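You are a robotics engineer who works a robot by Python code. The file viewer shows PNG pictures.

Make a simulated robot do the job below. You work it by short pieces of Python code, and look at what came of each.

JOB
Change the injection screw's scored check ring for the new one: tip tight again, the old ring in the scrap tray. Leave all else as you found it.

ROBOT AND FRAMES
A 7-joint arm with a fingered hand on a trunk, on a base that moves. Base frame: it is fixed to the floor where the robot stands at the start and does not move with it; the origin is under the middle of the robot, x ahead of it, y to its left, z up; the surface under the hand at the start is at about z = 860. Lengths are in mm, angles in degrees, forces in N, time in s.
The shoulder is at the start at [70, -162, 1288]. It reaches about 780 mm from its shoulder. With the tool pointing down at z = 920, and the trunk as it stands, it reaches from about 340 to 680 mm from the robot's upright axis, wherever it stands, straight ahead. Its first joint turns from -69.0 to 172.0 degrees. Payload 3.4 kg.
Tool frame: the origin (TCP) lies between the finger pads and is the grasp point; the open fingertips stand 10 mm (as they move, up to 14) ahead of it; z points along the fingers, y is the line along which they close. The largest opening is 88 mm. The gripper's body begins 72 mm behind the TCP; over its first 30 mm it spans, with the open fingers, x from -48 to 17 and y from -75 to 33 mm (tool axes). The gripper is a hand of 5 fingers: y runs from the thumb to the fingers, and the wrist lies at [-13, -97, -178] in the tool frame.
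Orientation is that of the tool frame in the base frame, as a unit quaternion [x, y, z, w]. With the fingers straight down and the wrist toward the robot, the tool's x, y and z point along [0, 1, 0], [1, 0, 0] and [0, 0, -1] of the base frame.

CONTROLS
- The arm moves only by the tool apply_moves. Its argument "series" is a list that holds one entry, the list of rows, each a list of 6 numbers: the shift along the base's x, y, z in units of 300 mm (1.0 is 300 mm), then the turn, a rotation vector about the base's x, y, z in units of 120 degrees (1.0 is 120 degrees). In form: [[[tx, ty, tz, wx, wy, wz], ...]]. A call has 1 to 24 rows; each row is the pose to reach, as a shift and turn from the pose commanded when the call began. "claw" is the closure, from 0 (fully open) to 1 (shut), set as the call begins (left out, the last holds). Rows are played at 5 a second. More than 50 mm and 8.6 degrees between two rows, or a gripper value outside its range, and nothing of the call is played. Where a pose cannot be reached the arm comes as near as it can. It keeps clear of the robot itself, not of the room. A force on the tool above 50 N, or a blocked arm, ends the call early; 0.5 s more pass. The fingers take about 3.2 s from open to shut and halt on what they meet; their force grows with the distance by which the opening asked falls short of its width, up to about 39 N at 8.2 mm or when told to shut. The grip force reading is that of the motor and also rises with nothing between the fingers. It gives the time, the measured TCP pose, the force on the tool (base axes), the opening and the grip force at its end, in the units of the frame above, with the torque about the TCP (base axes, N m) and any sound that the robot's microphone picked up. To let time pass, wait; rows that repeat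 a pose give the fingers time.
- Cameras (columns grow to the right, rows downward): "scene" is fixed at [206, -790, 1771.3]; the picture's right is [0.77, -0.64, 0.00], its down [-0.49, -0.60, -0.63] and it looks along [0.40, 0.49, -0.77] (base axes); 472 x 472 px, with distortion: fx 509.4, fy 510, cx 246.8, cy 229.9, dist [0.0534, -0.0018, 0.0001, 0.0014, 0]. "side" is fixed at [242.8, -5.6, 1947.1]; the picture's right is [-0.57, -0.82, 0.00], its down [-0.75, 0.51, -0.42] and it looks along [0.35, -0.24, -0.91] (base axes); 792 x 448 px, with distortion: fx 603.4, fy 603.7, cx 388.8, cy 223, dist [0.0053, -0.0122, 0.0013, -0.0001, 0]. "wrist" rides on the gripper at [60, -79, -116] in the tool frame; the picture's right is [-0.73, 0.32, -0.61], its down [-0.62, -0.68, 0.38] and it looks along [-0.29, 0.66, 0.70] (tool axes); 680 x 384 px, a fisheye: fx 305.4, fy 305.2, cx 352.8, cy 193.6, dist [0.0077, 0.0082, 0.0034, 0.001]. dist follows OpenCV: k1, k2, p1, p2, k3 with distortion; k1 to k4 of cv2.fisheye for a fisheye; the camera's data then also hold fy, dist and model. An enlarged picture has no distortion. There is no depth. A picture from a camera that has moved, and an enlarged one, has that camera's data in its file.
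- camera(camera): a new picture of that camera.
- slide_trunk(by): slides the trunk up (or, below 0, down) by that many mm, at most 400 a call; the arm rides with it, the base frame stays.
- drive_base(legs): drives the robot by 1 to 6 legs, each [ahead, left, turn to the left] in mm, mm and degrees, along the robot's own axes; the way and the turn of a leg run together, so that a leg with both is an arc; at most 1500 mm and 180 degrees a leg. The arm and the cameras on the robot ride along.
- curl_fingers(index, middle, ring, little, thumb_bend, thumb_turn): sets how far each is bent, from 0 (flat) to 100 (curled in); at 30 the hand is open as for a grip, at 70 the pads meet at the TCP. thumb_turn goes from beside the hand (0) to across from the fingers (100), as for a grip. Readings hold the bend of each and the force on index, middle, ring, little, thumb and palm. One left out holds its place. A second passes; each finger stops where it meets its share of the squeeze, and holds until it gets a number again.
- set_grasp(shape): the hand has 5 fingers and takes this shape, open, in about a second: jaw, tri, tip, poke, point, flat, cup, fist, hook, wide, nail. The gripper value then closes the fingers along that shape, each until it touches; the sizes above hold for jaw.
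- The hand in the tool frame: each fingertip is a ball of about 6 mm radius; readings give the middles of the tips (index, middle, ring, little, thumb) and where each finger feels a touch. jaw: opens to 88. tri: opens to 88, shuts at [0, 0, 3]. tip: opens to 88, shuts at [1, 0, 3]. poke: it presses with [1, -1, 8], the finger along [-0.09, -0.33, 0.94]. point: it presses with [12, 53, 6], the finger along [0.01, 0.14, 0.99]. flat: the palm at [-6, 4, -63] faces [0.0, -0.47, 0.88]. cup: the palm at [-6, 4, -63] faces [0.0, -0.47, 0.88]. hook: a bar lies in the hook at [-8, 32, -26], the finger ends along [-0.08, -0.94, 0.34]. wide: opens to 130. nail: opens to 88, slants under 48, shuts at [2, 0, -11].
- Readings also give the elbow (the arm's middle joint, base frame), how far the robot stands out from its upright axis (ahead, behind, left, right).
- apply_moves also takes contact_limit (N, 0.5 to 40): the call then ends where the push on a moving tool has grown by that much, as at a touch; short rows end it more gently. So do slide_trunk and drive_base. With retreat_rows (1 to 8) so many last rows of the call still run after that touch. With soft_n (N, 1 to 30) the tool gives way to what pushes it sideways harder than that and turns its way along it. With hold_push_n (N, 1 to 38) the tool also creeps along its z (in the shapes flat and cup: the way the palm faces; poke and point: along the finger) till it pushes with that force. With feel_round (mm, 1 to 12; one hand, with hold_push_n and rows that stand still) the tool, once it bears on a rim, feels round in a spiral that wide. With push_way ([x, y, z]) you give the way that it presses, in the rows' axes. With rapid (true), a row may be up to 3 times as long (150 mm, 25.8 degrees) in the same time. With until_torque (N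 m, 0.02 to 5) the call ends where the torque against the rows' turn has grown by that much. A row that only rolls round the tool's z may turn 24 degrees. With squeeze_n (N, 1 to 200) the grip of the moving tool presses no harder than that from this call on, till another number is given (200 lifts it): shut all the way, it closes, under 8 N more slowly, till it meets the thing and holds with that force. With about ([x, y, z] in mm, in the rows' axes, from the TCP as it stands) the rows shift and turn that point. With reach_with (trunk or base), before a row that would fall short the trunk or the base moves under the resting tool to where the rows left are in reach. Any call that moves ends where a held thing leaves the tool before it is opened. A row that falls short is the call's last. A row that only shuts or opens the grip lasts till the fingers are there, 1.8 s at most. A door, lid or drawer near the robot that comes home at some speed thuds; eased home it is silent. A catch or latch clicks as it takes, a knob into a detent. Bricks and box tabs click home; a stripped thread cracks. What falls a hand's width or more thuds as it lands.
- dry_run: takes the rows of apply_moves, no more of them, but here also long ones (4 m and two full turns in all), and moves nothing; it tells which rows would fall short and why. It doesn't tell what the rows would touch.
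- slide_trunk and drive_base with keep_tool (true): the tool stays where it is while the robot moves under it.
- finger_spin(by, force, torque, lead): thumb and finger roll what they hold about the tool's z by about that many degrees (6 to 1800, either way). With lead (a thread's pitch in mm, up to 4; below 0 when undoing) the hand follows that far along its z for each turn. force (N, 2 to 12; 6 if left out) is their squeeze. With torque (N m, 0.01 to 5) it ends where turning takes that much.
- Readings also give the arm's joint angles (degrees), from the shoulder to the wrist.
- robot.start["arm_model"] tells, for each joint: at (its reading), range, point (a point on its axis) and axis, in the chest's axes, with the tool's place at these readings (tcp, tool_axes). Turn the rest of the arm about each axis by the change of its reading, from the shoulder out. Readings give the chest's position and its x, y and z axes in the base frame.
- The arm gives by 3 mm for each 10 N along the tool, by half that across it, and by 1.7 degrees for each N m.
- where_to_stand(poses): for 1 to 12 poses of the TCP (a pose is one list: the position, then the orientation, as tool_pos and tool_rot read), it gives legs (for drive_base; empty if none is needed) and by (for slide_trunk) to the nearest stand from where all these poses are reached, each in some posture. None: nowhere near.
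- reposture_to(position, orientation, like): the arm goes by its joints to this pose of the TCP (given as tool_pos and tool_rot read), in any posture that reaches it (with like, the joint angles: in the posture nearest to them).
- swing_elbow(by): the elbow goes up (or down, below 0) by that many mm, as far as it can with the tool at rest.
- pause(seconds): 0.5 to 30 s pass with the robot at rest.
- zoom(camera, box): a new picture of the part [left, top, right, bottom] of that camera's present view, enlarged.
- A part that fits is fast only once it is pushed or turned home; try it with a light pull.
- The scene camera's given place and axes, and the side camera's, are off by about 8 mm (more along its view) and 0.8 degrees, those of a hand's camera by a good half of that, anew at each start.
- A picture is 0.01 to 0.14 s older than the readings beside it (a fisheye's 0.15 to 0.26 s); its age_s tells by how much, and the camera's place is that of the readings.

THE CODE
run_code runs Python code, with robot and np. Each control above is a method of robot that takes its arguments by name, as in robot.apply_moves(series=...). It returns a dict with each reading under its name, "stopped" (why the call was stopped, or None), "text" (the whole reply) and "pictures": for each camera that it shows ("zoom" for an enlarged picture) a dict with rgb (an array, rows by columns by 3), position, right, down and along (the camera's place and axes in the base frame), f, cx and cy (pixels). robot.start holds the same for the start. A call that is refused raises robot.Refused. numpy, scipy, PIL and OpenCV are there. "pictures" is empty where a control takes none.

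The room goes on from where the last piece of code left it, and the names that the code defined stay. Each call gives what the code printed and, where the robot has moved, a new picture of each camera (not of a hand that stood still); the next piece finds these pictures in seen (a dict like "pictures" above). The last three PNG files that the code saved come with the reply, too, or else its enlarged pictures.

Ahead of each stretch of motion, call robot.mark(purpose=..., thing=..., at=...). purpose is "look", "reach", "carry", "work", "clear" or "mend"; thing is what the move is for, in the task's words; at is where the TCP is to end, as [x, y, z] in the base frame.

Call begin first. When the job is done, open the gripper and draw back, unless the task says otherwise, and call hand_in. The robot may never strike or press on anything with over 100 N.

Request:
begin()

```text
The code runs in /workdir/runs/start0.
time_s: 0.0
tool_pos: [340.2, -429.1, 1131.2]
tool_rot: [0.707, 0.707, 0.001, 0.0]
wrist_force: [0.3, 0.4, 0.0]
wrist_torque: [0.0, 0.0, 0.0]
grip_width: 87.6
grip_force: 0.0
shape: jaw
bend: [30.0, 30.0, 30.0, 30.0, 30.0, 97.0]
finger forces: [0.0, 0.0, 0.0, 0.0, 0.1, 0.0]
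fingertips: [[5.4, 49.2, 1.5], [-9.9, 50.1, 3.3], [-23.2, 50.2, 0.0], [-35.7, 47.5, -15.7], [0.1, -49.9, 0.8]]
joint angles: [-39.1, 64.0, 62.6, 122.2, 76.8, -80.9, 8.7]
elbow: [6.7, -448.5, 1194.4]
trunk travel left (down, up): [-775.0, 165.0]
robot x, y, heading: [0.7, 3.2, 0.1]
stands out: [404.0, 261.0, 261.0, 519.0]
chest position: [-0.9, -2.5, 1288.3]
chest axes: [[1.0, 0.0, 0.0003], [0.0, 1.0, 0.0025], [-0.0003, -0.0025, 1.0]]
at 0 s; pictures: scene, wrist, side
```

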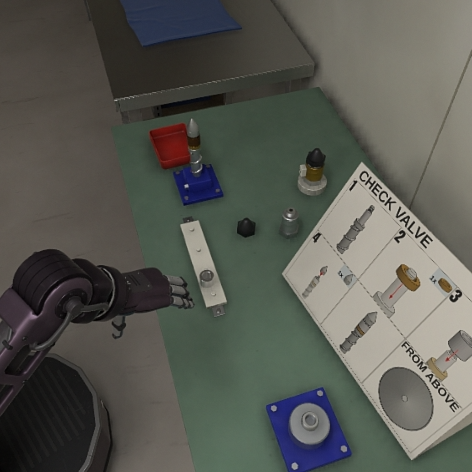

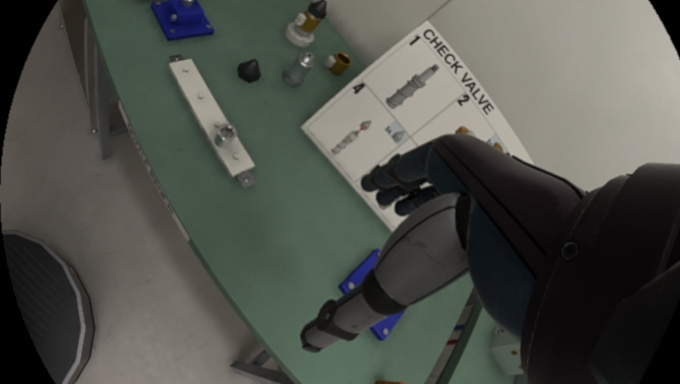

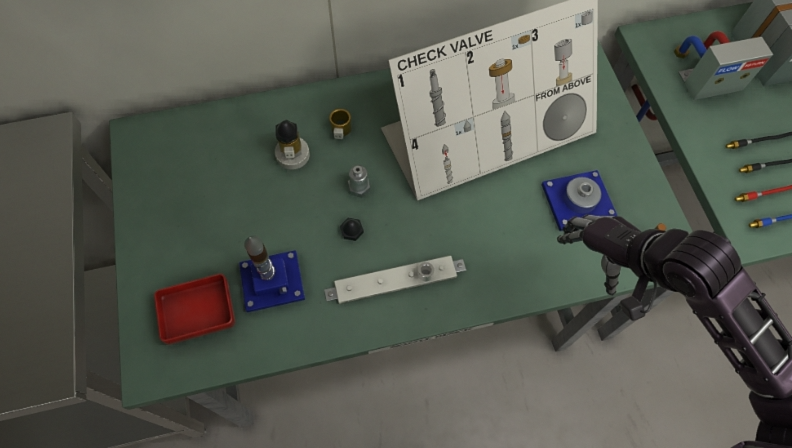

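```python
from PIL import Image
def save(r,name,key='zoom'):
    Image.fromarray(r['pictures'][key]['rgb']).save(name)
r=robot.zoom(camera='side',box=[380,0,610,205]); save(r,'a.png')
print(r['text']); print({k:v for k,v in r['pictures']['zoom'].items() if k!='rgb'}, r['pictures']['zoom']['rgb'].shape)
r=robot.zoom(camera='side',box=[220,220,320,320]); save(r,'b.png')
r=robot.zoom(camera='scene',box=[150,110,250,210]); save(r,'c.png')
print(robot.start.keys())
print(robot.start['arm_model'])
```

```text
2.18 times; it has an f, cx and cy of its own
{'position': array([ 242.8,   -5.6, 1947.1]), 'right': array([-0.5664, -0.8241,  0.    ]), 'down': array([-0.7471,  0.5134, -0.4222]), 'along': array([ 0.348 , -0.2392, -0.9065]), 'f': 1315.0, 'cx': 164.4, 'cy': 486.3, 'age_s': 0.073} (447, 792, 3)
dict_keys(['stopped', 'text', 'time_s', 'tool_pos', 'tool_rot', 'wrist_force', 'wrist_torque', 'grip_width', 'grip_force', 'shape', 'bend', 'finger forces', 'fingertips', 'joint angles', 'elbow', 'trunk travel left (down, up)', 'robot x, y, heading', 'stands out', 'chest position', 'chest axes', 'pictures', 'arm_model'])
{'at': [-39.07, 64.01, 62.64, 122.24, 76.84, -80.89, 8.72], 'range': [[-66.0, 170.0], [-23.0, 147.0], [-147.0, 147.0], [2.0, 144.0], [-164.0, 164.0], [-81.0, 81.0], [-172.0, 172.0]], 'point': [[70.4, -91.9, 0.2], [70.4, -158.5, 0.4], [44.8, -241.9, -30.9], [9.6, -447.5, -94.6], [89.1, -462.5, -59.3], [244.4, -435.6, 22.4], [277.5, -435.7, -21.5]], 'axis': [[0.0, -1.0, 0.0025], [-0.7761, 0.0016, 0.6306], [-0.2763, -0.8997, -0.3379], [-0.4289, -0.1992, 0.8811], [0.8748, 0.1515, 0.4601], [0.1216, -0.9881, 0.0943], [0.6015, -0.0022, -0.7989]], 'slides': [False, False, False, False, False, False, False], 'tcp': [341.2, -423.5, -155.5], 'tool_axes': [[-0.0004, 1.0, -0.0031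], [1.0, 0.0004, -0.0004], [-0.0004, -0.0031, -1.0]]}
at 0 s; pictures: a.png, b.png, c.png
```

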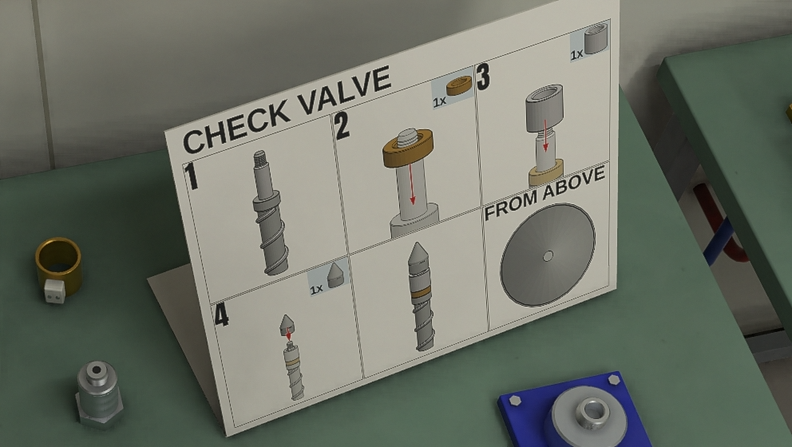

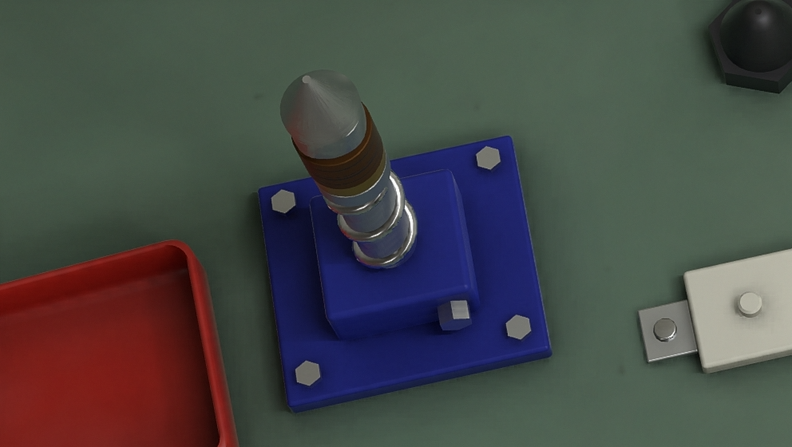

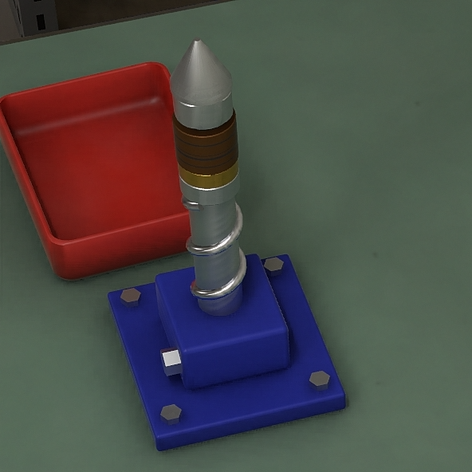

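```python
r=robot.zoom(camera='side',box=[320,230,480,320]); save(r,'a.png'); zs_rack=r['pictures']['zoom']
r=robot.zoom(camera='scene',box=[160,210,270,320]); save(r,'b.png'); zc_rack=r['pictures']['zoom']
r=robot.zoom(camera='side',box=[360,300,510,380]); save(r,'c.png')
```

```text
at 0 s; pictures: a.png, b.png, c.png
```

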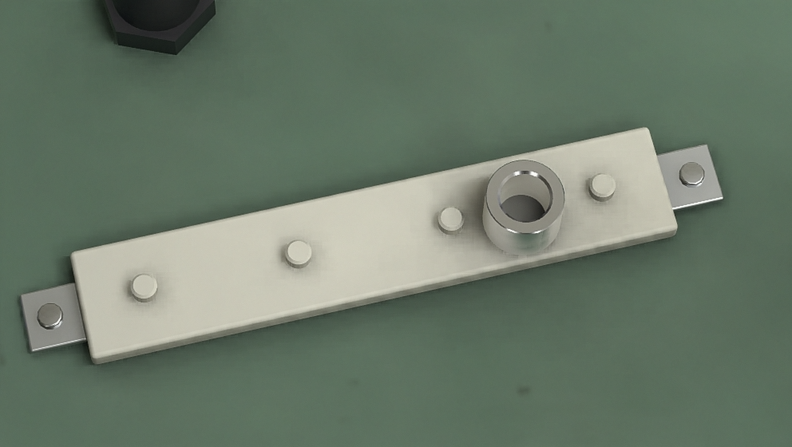

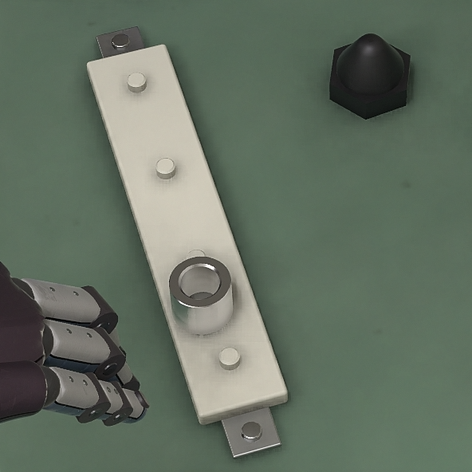

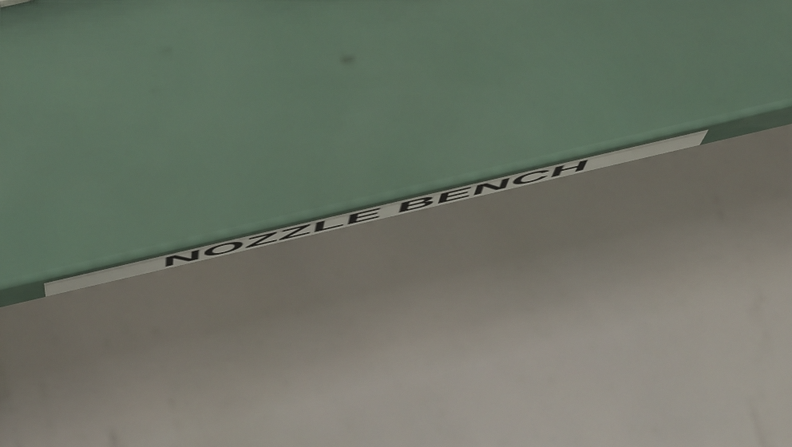

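```python
r=robot.zoom(camera='scene',box=[280,160,472,400]); save(r,'a.png')
r=robot.zoom(camera='scene',box=[285,240,375,330]); save(r,'b.png')
r=robot.zoom(camera='side',box=[470,0,610,110]); save(r,'c.png')
```

```text
at 0 s; pictures: a.png, b.png, c.png
```

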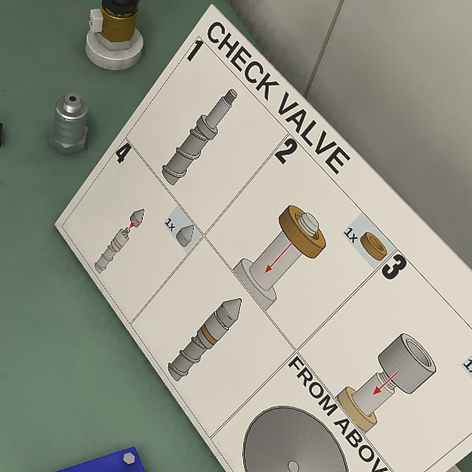

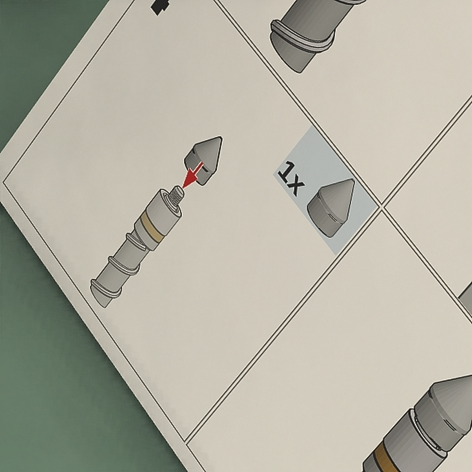

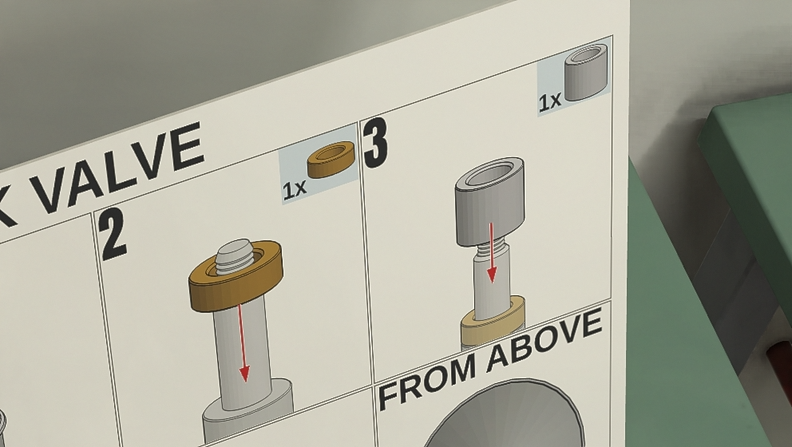

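```python
def zs(cam,box,name,sc=1):
    r=robot.zoom(camera=cam,box=box); p=r['pictures']['zoom']
    im=Image.fromarray(p['rgb'])
    if sc!=1: im=im.resize((int(im.width*sc),int(im.height*sc)),Image.LANCZOS)
    im.save(name); print(r['text'],p['f'],p['cx'],p['cy'])
    return p
z1=zs('scene',[168,112,222,166],'a.png',2)
z2=zs('side',[410,60,470,130],'b.png',1.5)
z3=zs('side',[475,50,530,110],'c.png',1.5)
```

```text
8.75 times; it has an f, cx and cy of its own 4458.2 688.6 1028.7
6.38 times; it has an f, cx and cy of its own 3850.1 69.0 1040.4
7.44 times; it has an f, cx and cy of its own 4487.4 -450.1 1287.2
at 0 s; pictures: a.png, b.png, c.png
```

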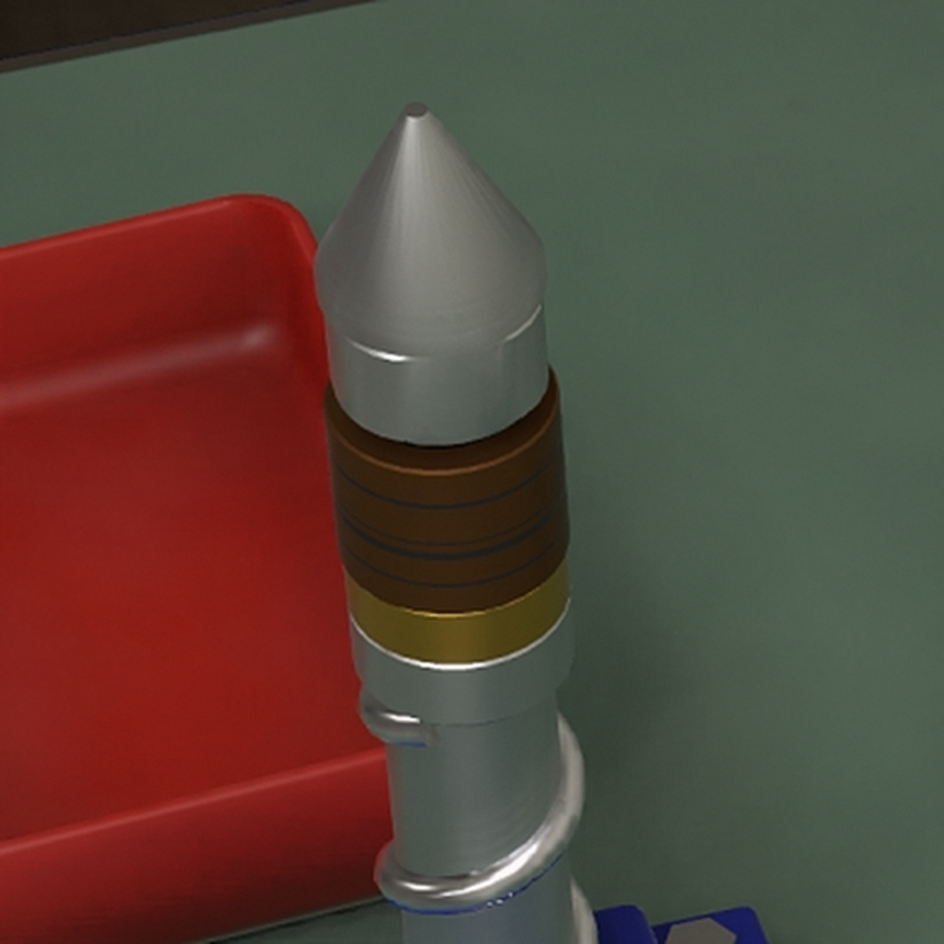

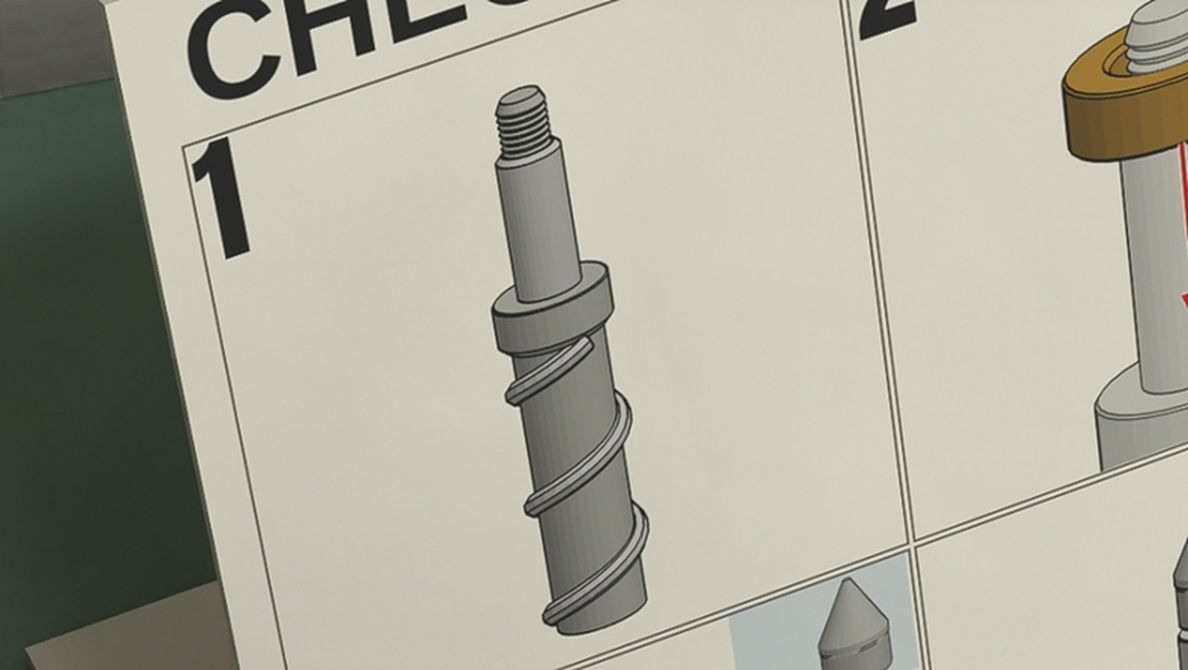

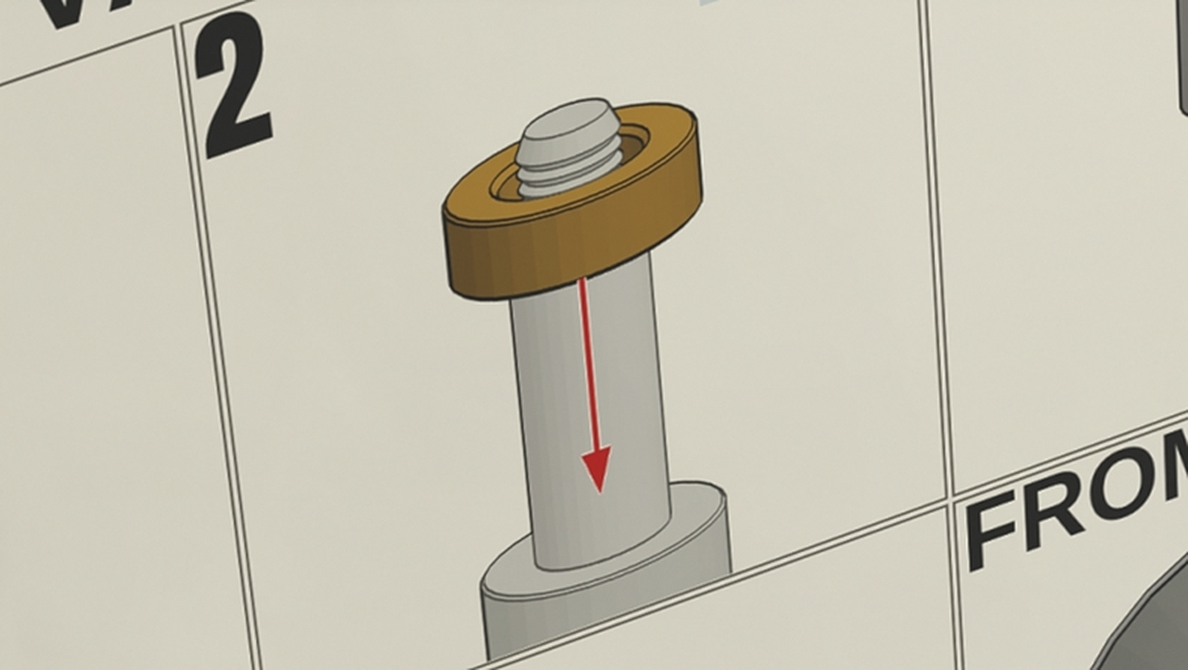

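```python
for k,p in robot.start['pictures'].items(): print(k,{a:b for a,b in p.items() if a!='rgb'})
zs_scr=robot.zoom(camera='side',box=[220,220,320,320])['pictures']['zoom']
zc_scr=robot.zoom(camera='scene',box=[150,110,250,210])['pictures']['zoom']
zw1=zs('wrist',[150,45,280,195],'a.png',1.5)
zw2=zs('wrist',[130,0,280,90],'b.png',1.5)
print({a:b for a,b in zw1.items() if a!='rgb'})
def ray(p,u,v):
    d=p['right']*(u-p['cx'])/p['f']+p['down']*(v-p['cy'])/p['f']+p['along']
    return np.array(p['position'],float),d/np.linalg.norm(d)
def tri(*rs):
    A=np.zeros((3,3));b=np.zeros(3)
    for o,d in rs:
        M=np.eye(3)-np.outer(d,d);A+=M;b+=M@o
    X=np.linalg.solve(A,b)
    return X.round(1),[round(float(np.linalg.norm(np.cross(X-o,d))),1) for o,d in rs]
def onz(r,z):
    o,d=r;return (o+d*(z-o[2])/d[2]).round(1)
def proj(p,X):
    d=np.array(X,float)-p['position'];z=d@p['along']
    return np.array([p['cx']+p['f']*(d@p['right'])/z,p['cy']+p['f']*(d@p['down'])/z])
print('apex',tri(ray(zs_scr,306,79),ray(zc_scr,197,41)))
for n,a,b in [('b1',(283,201),(274,264)),('b2',(488,157),(320,378)),('b3',(518,327),(171,412)),('b4',(307,373),(130,296))]:
    print(n,tri(ray(zs_scr,*a),ray(zc_scr,*b)))
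for n,a,b in [('r0',(50,314),(120,39)),('p1',(143,286),(136,80)),('p2',(298,252),(165,166)),('p4',(602,185),(230,356)),('r1',(692,172),(251,430)),('ring',(525,195),(200,281))]:
    print(n,tri(ray(zs_rack,*a),ray(zc_rack,*b)))
```

```text
scene {'position': array([ 206. , -790. , 1771.3]), 'right': array([ 0.7696, -0.6386,  0.    ]), 'down': array([-0.4946, -0.5961, -0.6325]), 'along': array([ 0.4039,  0.4868, -0.7745]), 'f': 509.4, 'cx': 246.8, 'cy': 229.9, 'fy': 510.0, 'dist': array([ 0.0534, -0.0018,  0.0001,  0.0014,  0.    ]), 'model': 'radial', 'age_s': 0.071}
wrist {'position': array([ 262.8, -369.7, 1247. ]), 'right': array([ 0.3226, -0.7268,  0.6065]), 'down': array([-0.6806, -0.6233, -0.385 ]), 'along': array([ 0.6578, -0.2886, -0.6957]), 'f': 305.4, 'cx': 352.8, 'cy': 193.6, 'fy': 305.2, 'dist': array([0.0077, 0.0082, 0.0034, 0.001 ]), 'model': 'fisheye', 'age_s': 0.175}
side {'position': array([ 242.8,   -5.6, 1947.1]), 'right': array([-0.5664, -0.8241,  0.    ]), 'down': array([-0.7471,  0.5134, -0.4222]), 'along': array([ 0.348 , -0.2392, -0.9065]), 'f': 603.4, 'cx': 388.8, 'cy': 223.0, 'fy': 603.7, 'dist': array([ 0.0053, -0.0122,  0.0013, -0.0001,  0.    ]), 'model': 'radial', 'age_s': 0.073}
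3.52 times; it has an f, cx and cy of its own 1074.1 930.1 674.1
2.77 times; it has an f, cx and cy of its own 845.5 893.3 880.5
{'position': array([ 262.8, -369.7, 1247. ]), 'right': array([ 0.3226, -0.7268,  0.6065]), 'down': array([-0.6806, -0.6233, -0.385 ]), 'along': array([ 0.6578, -0.2886, -0.6957]), 'f': 1074.1, 'cx': 930.1, 'cy': 674.1, 'age_s': 0.175}
apex (array([ 677.1,  -40.5, 1075.8]), [2.7, 2.7])
b1 (array([728.1, -13.1, 886.3]), [3.3, 3.3])
b2 (array([696.6, -94. , 885.7]), [3.5, 3.5])
b3 (array([624.3, -65.9, 886.7]), [3.5, 3.5])
b4 (array([655.8,  15. , 887. ]), [3.7, 3.7])
r0 (array([ 592.5, -116.3,  877.6]), [3.8, 3.8])
p1 (array([ 579.7, -150. ,  884.5]), [3.9, 3.9])
p2 (array([ 558.1, -205.2,  884.2]), [4.0, 4.0])
p4 (array([ 515.3, -315.8,  882.5]), [4.1, 4.1])
r1 (array([ 501.8, -349.9,  873.8]), [4.6, 4.6])
ring (array([ 523. , -283.9,  902.7]), [4.2, 4.2])
at 0 s; pictures: a.png, b.png
```

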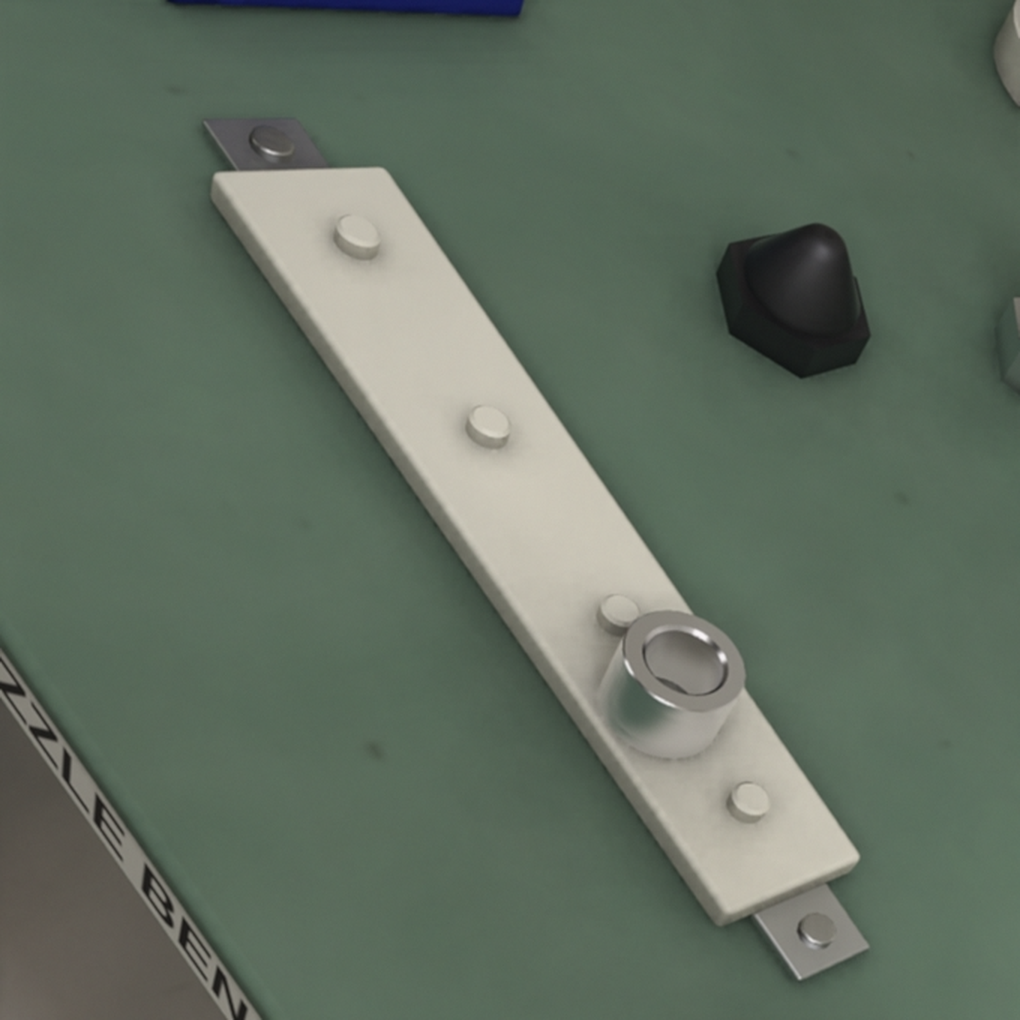

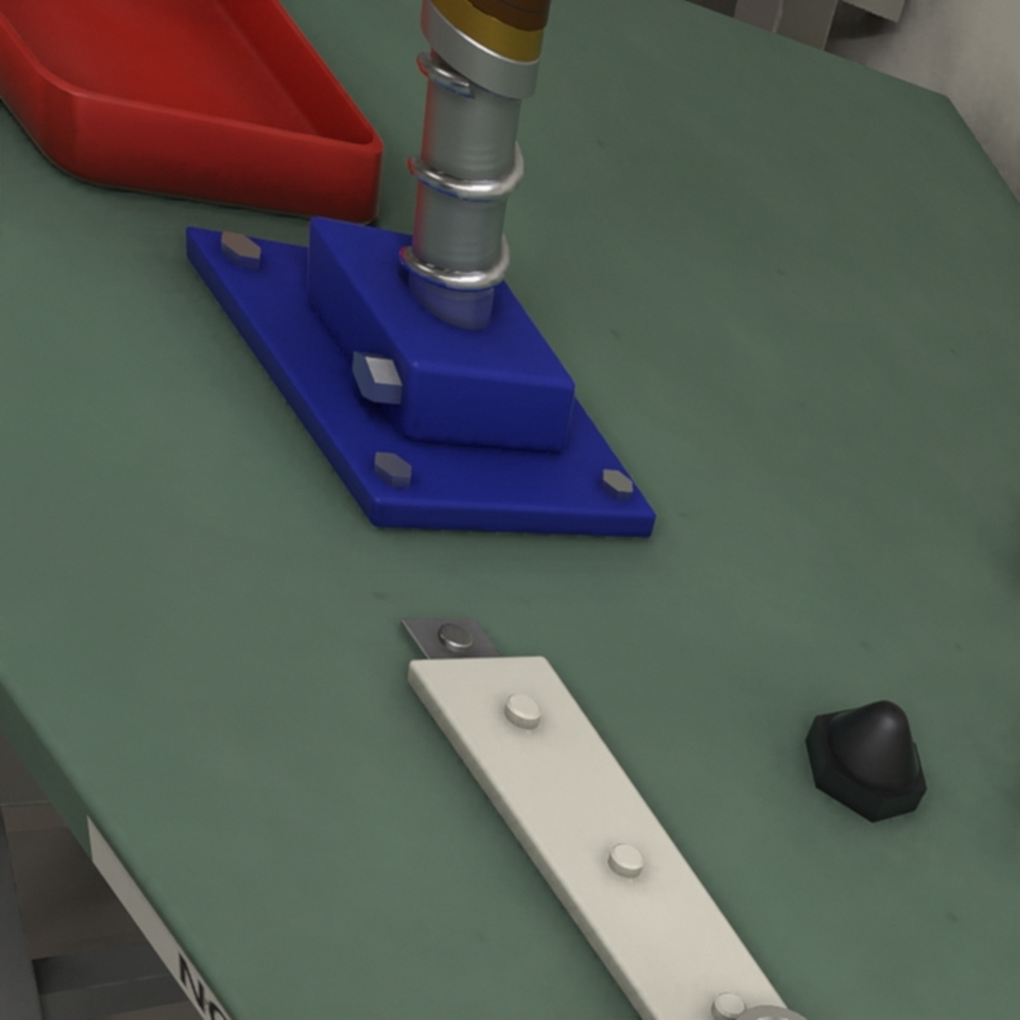

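```python
zs_b2=zs('side',[530,160,660,300],'a.png',1.5)
zc_b2=zs('scene',[260,380,360,472],'b.png',1.5)
zc_h=zs('scene',[100,260,200,350],'c.png',2)
```

```text
3.19 times; it has an f, cx and cy of its own 1927.3 -262.5 201.6
4.75 times; it has an f, cx and cy of its own 2419.2 -61.3 -684.8
4.74 times; it has an f, cx and cy of its own 2413.1 693.1 -118.2
at 0 s; pictures: a.png, b.png, c.png
```

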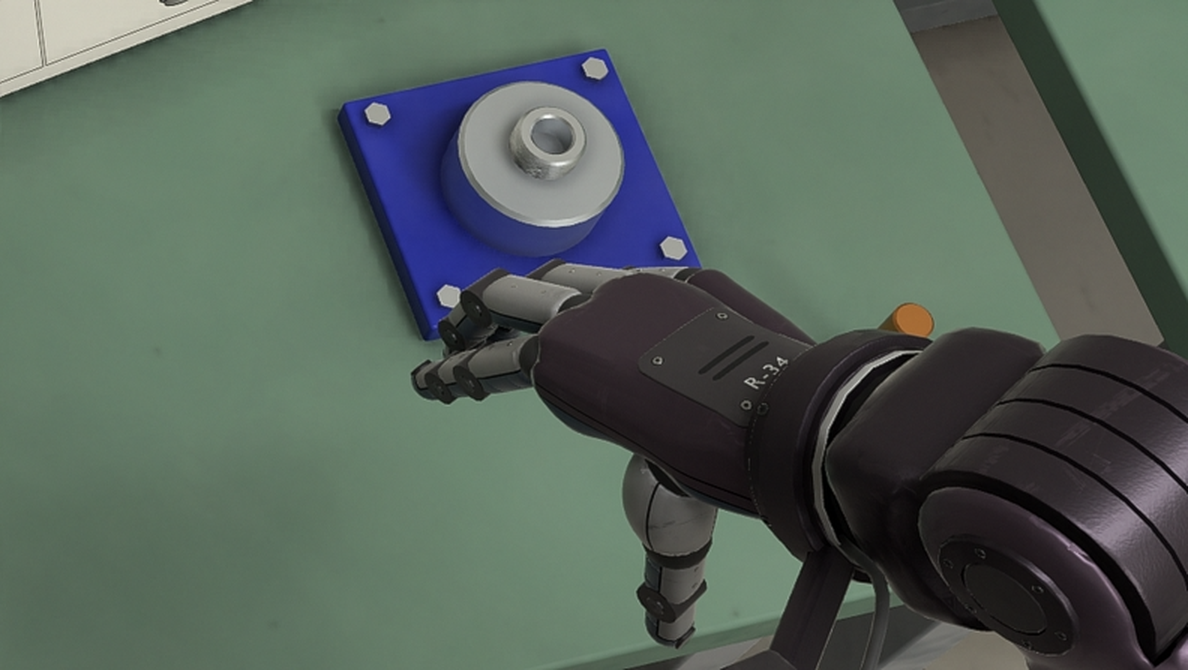

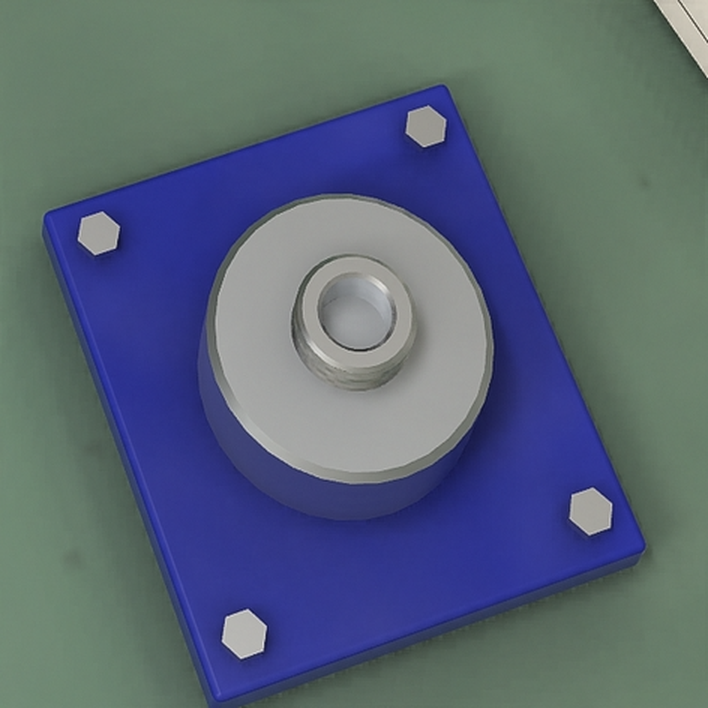

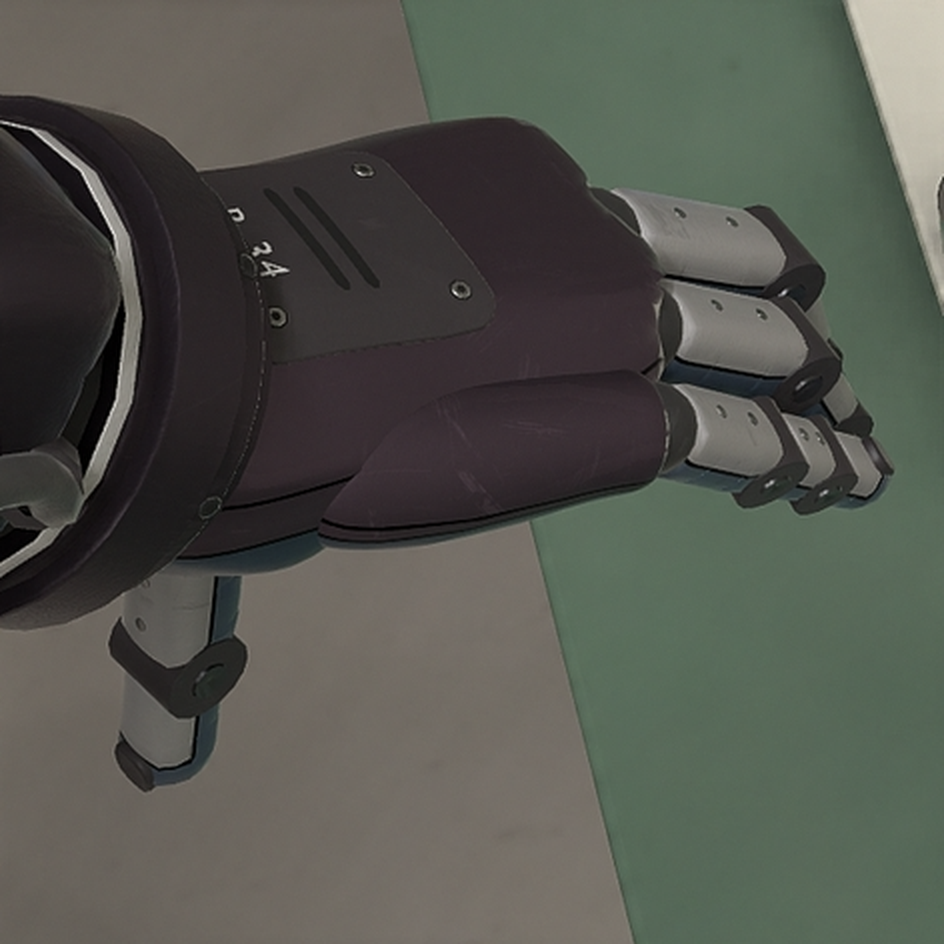

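```python
from scipy.spatial.transform import Rotation as R
from scipy.optimize import least_squares
np.set_printoptions(suppress=True,precision=2,linewidth=150)
OBS=[]
def meta(p): return {k:(np.array(v,float) if k in('position','right','down','along') else v) for k,v in p.items() if k!='rgb'}
def add(cam,p,pts,sc=1,st=None,sig=1.0):
    for n,(u,v) in pts.items():
        OBS.append(dict(cam=cam,p=meta(p),n=n,uv=np.array([(u+.5)/sc-.5,(v+.5)/sc-.5]),st=None if st is None else (np.array(st['tool_pos'],float),R.from_quat(st['tool_rot'])),sig=sig))
S0=robot.start
add('side',zs_scr,dict(apex=(306,79),b1=(283,201),b2=(488,157),b3=(518,327),b4=(307,373)))
add('scene',zc_scr,dict(apex=(197,41),b1=(274,264),b2=(320,378),b3=(171,412),b4=(130,296)))
add('scene',z1,dict(apex=(416,109)),2)
add('side',zs_rack,dict(r0=(50,314),p1=(143,286),p2=(298,252),p3=(450,218),p4=(602,185),r1=(692,172),ring=(525,195)))
add('scene',zc_rack,dict(r0=(120,39),p1=(136,80),p2=(165,166),p4=(230,356),r1=(251,430),ring=(200,281)))
add('wrist',zw1,dict(r0=(272,141),p1=(358,232),p2=(489,422),p3=(619,610),p4=(749,800),r1=(818,929),ring=(684,660)),1.5)
add('wrist',zw2,dict(b4=(241,245),b3=(393,465),b2=(618,480),r0=(456,635),p1=(524,707),p2=(626,856)),1.5)
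add('side',zs_b2,dict(c1=(377,113),c2=(595,68),c3=(673,247),c4=(449,295),cc=(551,134)),1.5)
add('scene',zc_b2,dict(c1=(426,125),c2=(591,510),c3=(244,633),c4=(99,232),cc=(357,311)),1.5)
add('side',zs_b2,dict(h1=(657,360),h2=(722,315)),1.5,S0)
add('scene',zc_h,dict(h1=(364,170),h2=(461,289)),2,S0)
add('side',zs_b2,dict(k_th0=(670,630)),1.5,S0,5)
add('scene',zc_h,dict(k_th0=(160,758)),2,S0,7)
KNOWN={'k_th0':np.array([0.1,-49.9,0.8])}
CAMS=['scene','side','wrist']
COR={c:np.zeros(6) for c in CAMS}
def corr(cam,p,c=None):
    c=COR[cam] if c is None else c
    M=np.array([p['right'],p['down'],p['along']],float).T
    M2=M@R.from_rotvec(np.radians(c[3:])).as_matrix()
    q=dict(p);q['position']=np.array(p['position'],float)+M@c[:3];q['right'],q['down'],q['along']=M2.T
    return q
PT={}
EXTRA=[]
def solve(verbose=True):
    names=sorted({o['n'] for o in OBS if not o['n'].startswith('k_')})
    x0=[COR[c] for c in CAMS]
    for n in names:
        if n not in PT:
            os_=[o for o in OBS if o['n']==n]
            if os_[0]['st'] is not None: PT[n]=np.array([0,-30,-120.])
            else: PT[n]=tri(*[ray(o['p'],*o['uv']) for o in os_])[0]
        x0.append(PT[n])
    x0=np.concatenate(x0)
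    def res(x):
        C={c:x[6*i:6*i+6] for i,c in enumerate(CAMS)}
        P={n:x[18+3*i:21+3*i] for i,n in enumerate(names)};P.update(KNOWN)
        out=[]
        for o in OBS:
            X=P[o['n']]
            if o['st'] is not None: X=o['st'][0]+o['st'][1].apply(X)
            out+=list((proj(corr(o['cam'],o['p'],C[o['cam']]),X)-o['uv'])/o['sig'])
        for c in CAMS:
            k=0.55 if c=='wrist' else 1
            out+=list(C[c]/(k*np.array([5,5,8,.5,.5,.5])))
        for g in (['b1','b2','b3','b4'],['p1','p2','p3','p4'],['r0','r1'],['c1','c2','c3','c4']):
            z=np.array([P[n][2] for n in g]);out+=list((z-z.mean())/0.1)
        out+=list((np.mean([P[n][:2] for n in ['b1','b2','b3','b4']],0)-P['apex'][:2])/0.3)
        for e in EXTRA: out+=list(np.atleast_1d(e(P)))
        return np.array(out)
    s=least_squares(res,x0)
    cov=np.linalg.pinv(s.jac.T@s.jac);sd=np.sqrt(np.diag(cov))
    for i,c in enumerate(CAMS): COR[c]=s.x[6*i:6*i+6]
    for i,n in enumerate(names): PT[n]=s.x[18+3*i:21+3*i]
    if verbose:
        print('cost',s.cost,len(s.fun)); print(COR)
        for i,n in enumerate(names): print(n,PT[n],sd[18+3*i:21+3*i])
        for i,o in enumerate(OBS):
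            if np.abs(s.fun[2*i:2*i+2]).max()>2: print('res',i,o['cam'],o['n'],s.fun[2*i:2*i+2])
solve()
```

```text
cost 11.848008217832547 140
{'scene': array([ 5.17,  2.32,  2.85, -0.13,  0.54, -0.45]), 'side': array([ 1.53, -1.92,  3.49,  0.17,  0.3 ,  0.04]), 'wrist': array([ 0.06, -2.12, -7.83,  0.14, -0.22,  0.26])}
apex [ 684.41  -50.16 1068.31] [3.4  3.31 2.97]
b1 [736.5  -23.78 877.14] [3.82 3.59 4.03]
b2 [ 704.66 -104.98  877.16] [3.5  3.09 4.03]
b3 [632.36 -76.61 877.15] [3.1  3.12 4.03]
b4 [664.18   4.68 877.14] [3.41 3.63 4.03]
c1 [ 541.86 -613.79  880.18] [2.48 2.35 4.07]
c2 [ 506.18 -704.46  880.18] [2.41 2.79 4.07]
c3 [ 424.82 -672.46  880.18] [1.98 2.52 4.07]
c4 [ 460.64 -581.86  880.18] [2.01 2.1  4.07]
cc [ 483.59 -643.04  919.26] [2.19 2.38 3.86]
h1 [  1.44   3.3  -97.43] [1.44 1.34 2.25]
h2 [-22.7    3.09 -97.34] [1.46 1.35 2.25]
p1 [ 587.22 -161.44  876.42] [2.75 2.62 3.84]
p2 [ 565.37 -216.75  876.44] [2.57 2.33 3.84]
p3 [ 543.82 -272.02  876.43] [2.4  2.08 3.84]
p4 [ 521.85 -327.77  876.43] [2.24 1.89 3.84]
r0 [ 600.38 -127.46  867.82] [2.88 2.82 3.92]
r1 [ 508.42 -362.06  867.83] [2.16 1.81 3.92]
ring [ 529.66 -295.55  896.08] [2.29 1.97 3.71]
at 0 s; pictures: none, as the robot has not moved
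```

```python
p=corr('scene',meta(z1)); ax=PT['apex'][:2]
def axdist(p,u,v,ax):
    o,d=ray(p,u,v); t=((ax-o[:2])@d[:2])/(d[:2]@d[:2]); X=o+t*d
    return round(float(np.cross(d[:2]/np.linalg.norm(d[:2]),X[:2]-ax)),1),round(X[2],1)
def cylz(p,u,v,ax,r):
    o,d=ray(p,u,v); a=d[:2]@d[:2]; b=2*(o[:2]-ax)@d[:2]; c=(o[:2]-ax)@(o[:2]-ax)-r*r
    t=(-b-np.sqrt(b*b-4*a*c))/2/a; return (o+t*d).round(1)
for n,(u,v) in dict(tipL=(315,275),tipR=(546,262),tip2L=(329,370),tip2R=(549,360),ringL=(326,410),ringR=(559,395),ringL2=(339,555),ringR2=(570,535),seatL=(349,605),seatR=(571,595),colL=(354,660),colR=(574,645)).items():
    print(n,axdist(p,u/2,v/2,ax))
for n,(u,v),r in [('cone base',(435,360),14.3),('tip bottom',(440,445),13.5),('ring top',(445,474),14.5),('ring bottom',(455,613),14.5),('seat bottom',(460,666),14),('collar bottom',(465,722),14)]:
    print(n,cylz(p,u/2,v/2,ax,r))
p=corr('wrist',meta(zw1)); a2=PT['ring'][:2]
print('new ring',[np.linalg.norm(onz(ray(p,u/1.5,v/1.5),PT['ring'][2])[:2]-a2).round(1) for u,v in [(623,650),(745,675),(675,611),(700,711),(644,655),(726,672)]])
print('pin',[np.linalg.norm(onz(ray(p,u/1.5,v/1.5),PT['p2'][2])[:2]-PT['p2'][:2]).round(1) for u,v in [(469,418),(510,426),(487,405),(492,439)]])
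print('pin base',cylz(p,482/1.5,446/1.5,PT['p2'][:2],5.3),'ring base',cylz(p,645/1.5,753/1.5,a2,14.5))
zt1=zs('side',[140,260,250,355],'a.png')
zt2=zs('scene',[140,115,210,180],'b.png')
zt3=zs('side',[490,105,530,165],'c.png',2)
```

```text
tipL (14.3, np.float64(1044.2))
tipR (-14.5, np.float64(1043.7))
tip2L (13.7, np.float64(1029.0))
tip2R (-13.9, np.float64(1028.0))
ringL (14.6, np.float64(1022.6))
ringR (-14.8, np.float64(1022.3))
ringL2 (14.8, np.float64(998.5))
ringR2 (-14.9, np.float64(999.0))
seatL (14.2, np.float64(989.9))
seatR (-14.4, np.float64(988.9))
colL (14.3, np.float64(980.5))
colR (-14.3, np.float64(980.3))
cone base [ 676.4  -62.  1041.1]
tip bottom [ 676.6  -61.2 1026.8]
ring top [ 676.3  -62.2 1022.9]
ring bottom [676.  -62.  999.9]
seat bottom [676.3 -61.6 990.4]
collar bottom [676.3 -61.6 980.8]
new ring [np.float64(14.5), np.float64(14.8), np.float64(14.4), np.float64(14.8), np.float64(9.7), np.float64(10.1)]
pin [np.float64(4.5), np.float64(5.1), np.float64(5.4), np.float64(5.5)]
pin base [ 560.8 -219.4  872.6] ring base [ 516.4 -301.4  872. ]
4.71 times; it has an f, cx and cy of its own 2841.2 1307.6 -173.4
6.75 times; it has an f, cx and cy of its own 3440.3 719.9 790.1
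7.45 times; it has an f, cx and cy of its own 4493.5 -506.8 878.9
at 0 s; pictures: a.png, b.png, c.png
```

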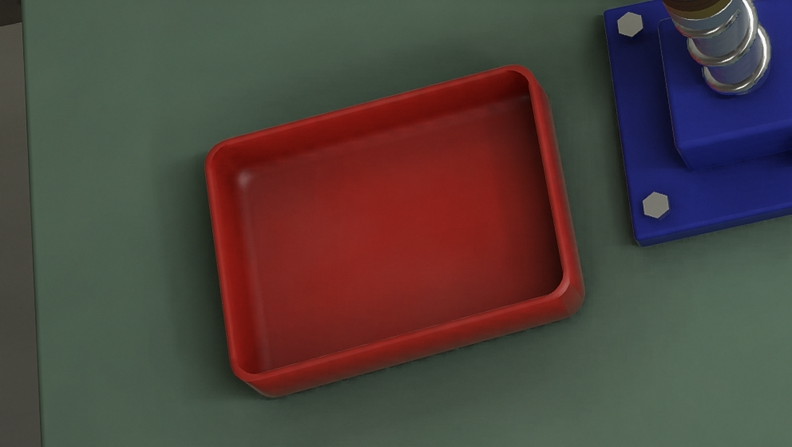

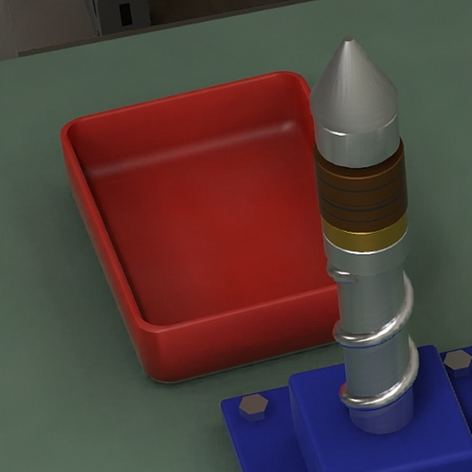

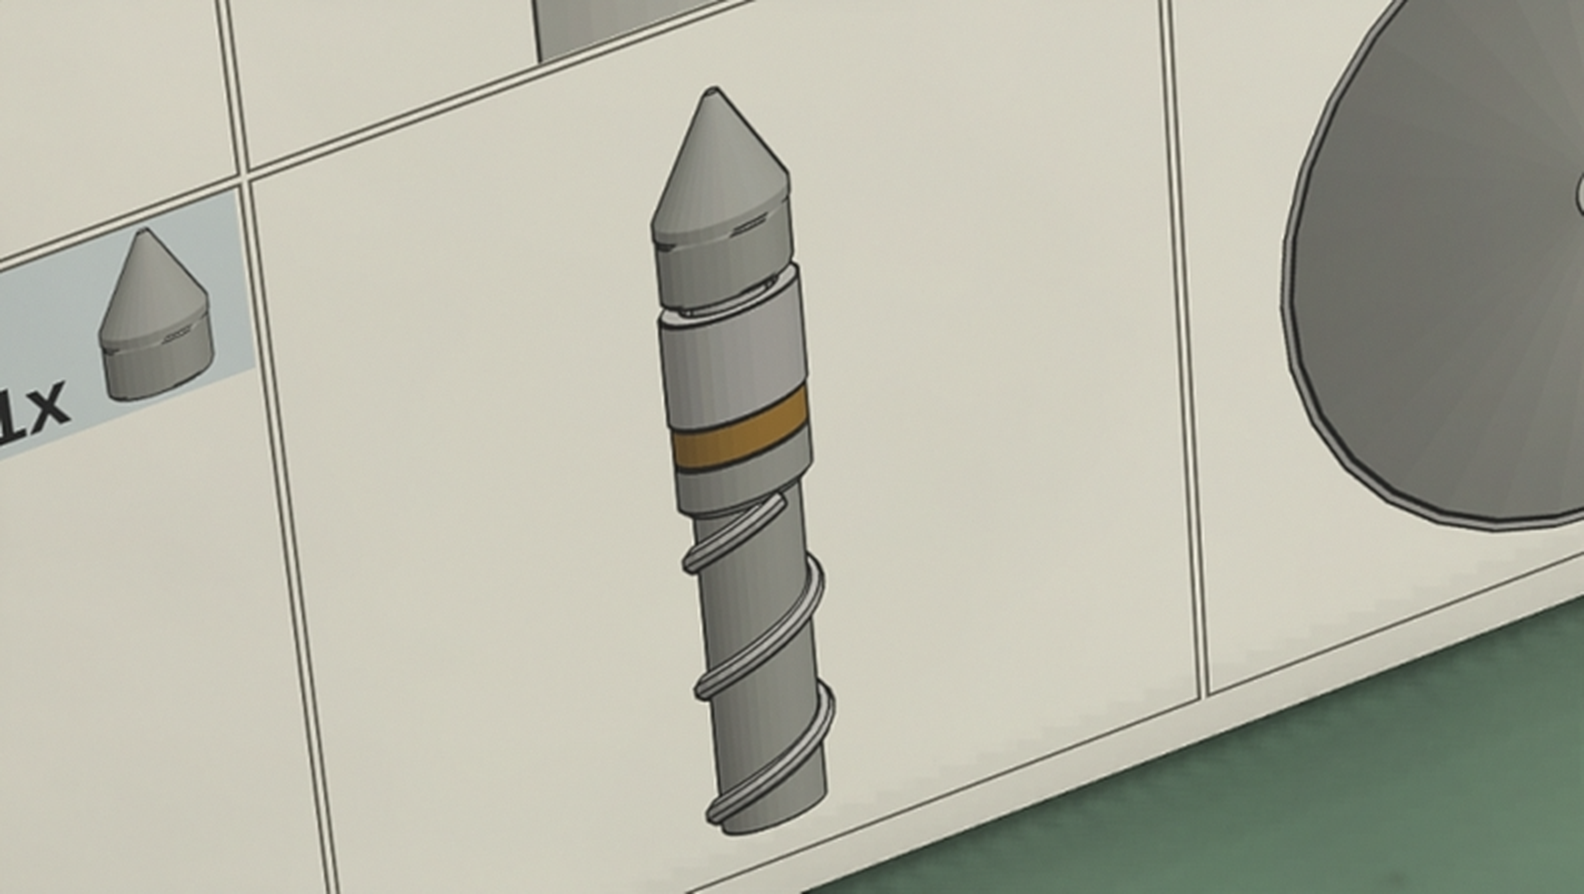

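```python
ps=corr('side',meta(zt1));pc=corr('scene',meta(zt2))
for a,b in [((240,375),(67,124)),((211,150),(297,74)),((566,293),(146,328))]:
    print(tri(ray(ps,*a),ray(pc,*b)))
tr=[onz(ray(ps,*a),893) for a in [(240,375),(211,150),(526,68),(566,293)]];print(tr,np.mean(tr,0))
pp=corr('side',meta(S0['pictures']['side']))
print('edge',onz(ray(pp,123,404),863),onz(ray(pp,560,309),863),'black',onz(ray(pp,351,228),875))
def Q(yaw): return (R.from_euler('z',yaw,degrees=True)*R.from_matrix(np.array([[0,1,0],[1,0,0],[0,0,-1]]).T))
def pose(p,yaw): return [float(x) for x in list(p)+list(Q(yaw).as_quat())]
T=np.mean(tr,0)
P=[pose([684,-50,1037],10),pose([684,-50,1090],10),pose([684,-50,1037],50),pose([684,-50,1037],-30),pose([587,-161,882],10),pose([530,-295,885],0),pose([T[0],T[1],880],20)]
print(robot.where_to_stand(poses=P)['text'])
for p_ in P: print(robot.where_to_stand(poses=[p_])['text'])
```

```text
(array([689.3, 165.1, 890.8]), [0.2, 0.2])
(array([777.4, 135.9, 888.8]), [0.2, 0.2])
(array([648.3,  49.3, 891.4]), [0.8, 0.8])
[array([688.1, 164.7, 893. ]), array([775.1, 135.3, 893. ]), array([736.,  19., 893.]), array([646.8,  49.3, 893. ])] [711.5   92.08 893.  ]
edge [635.7 274.8 863. ] [ 333.9 -463.3  863. ] black [ 687.9 -231.5  875. ]
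legs: [[150.0, 75.0, 0.0]]
by: -100.0
legs: [[75.0, 0.0, 0.0]]
by: 0.0
legs: [[75.0, 0.0, 0.0]]
by: 0.0
legs: [[150.0, 0.0, 0.0]]
by: 0.0
legs: [[75.0, 75.0, 0.0]]
by: 0.0
legs: []
by: -100.0
legs: []
by: 0.0
legs: [[150.0, 75.0, 0.0]]
by: -100.0
at 0 s; pictures: scene, wrist, side
```

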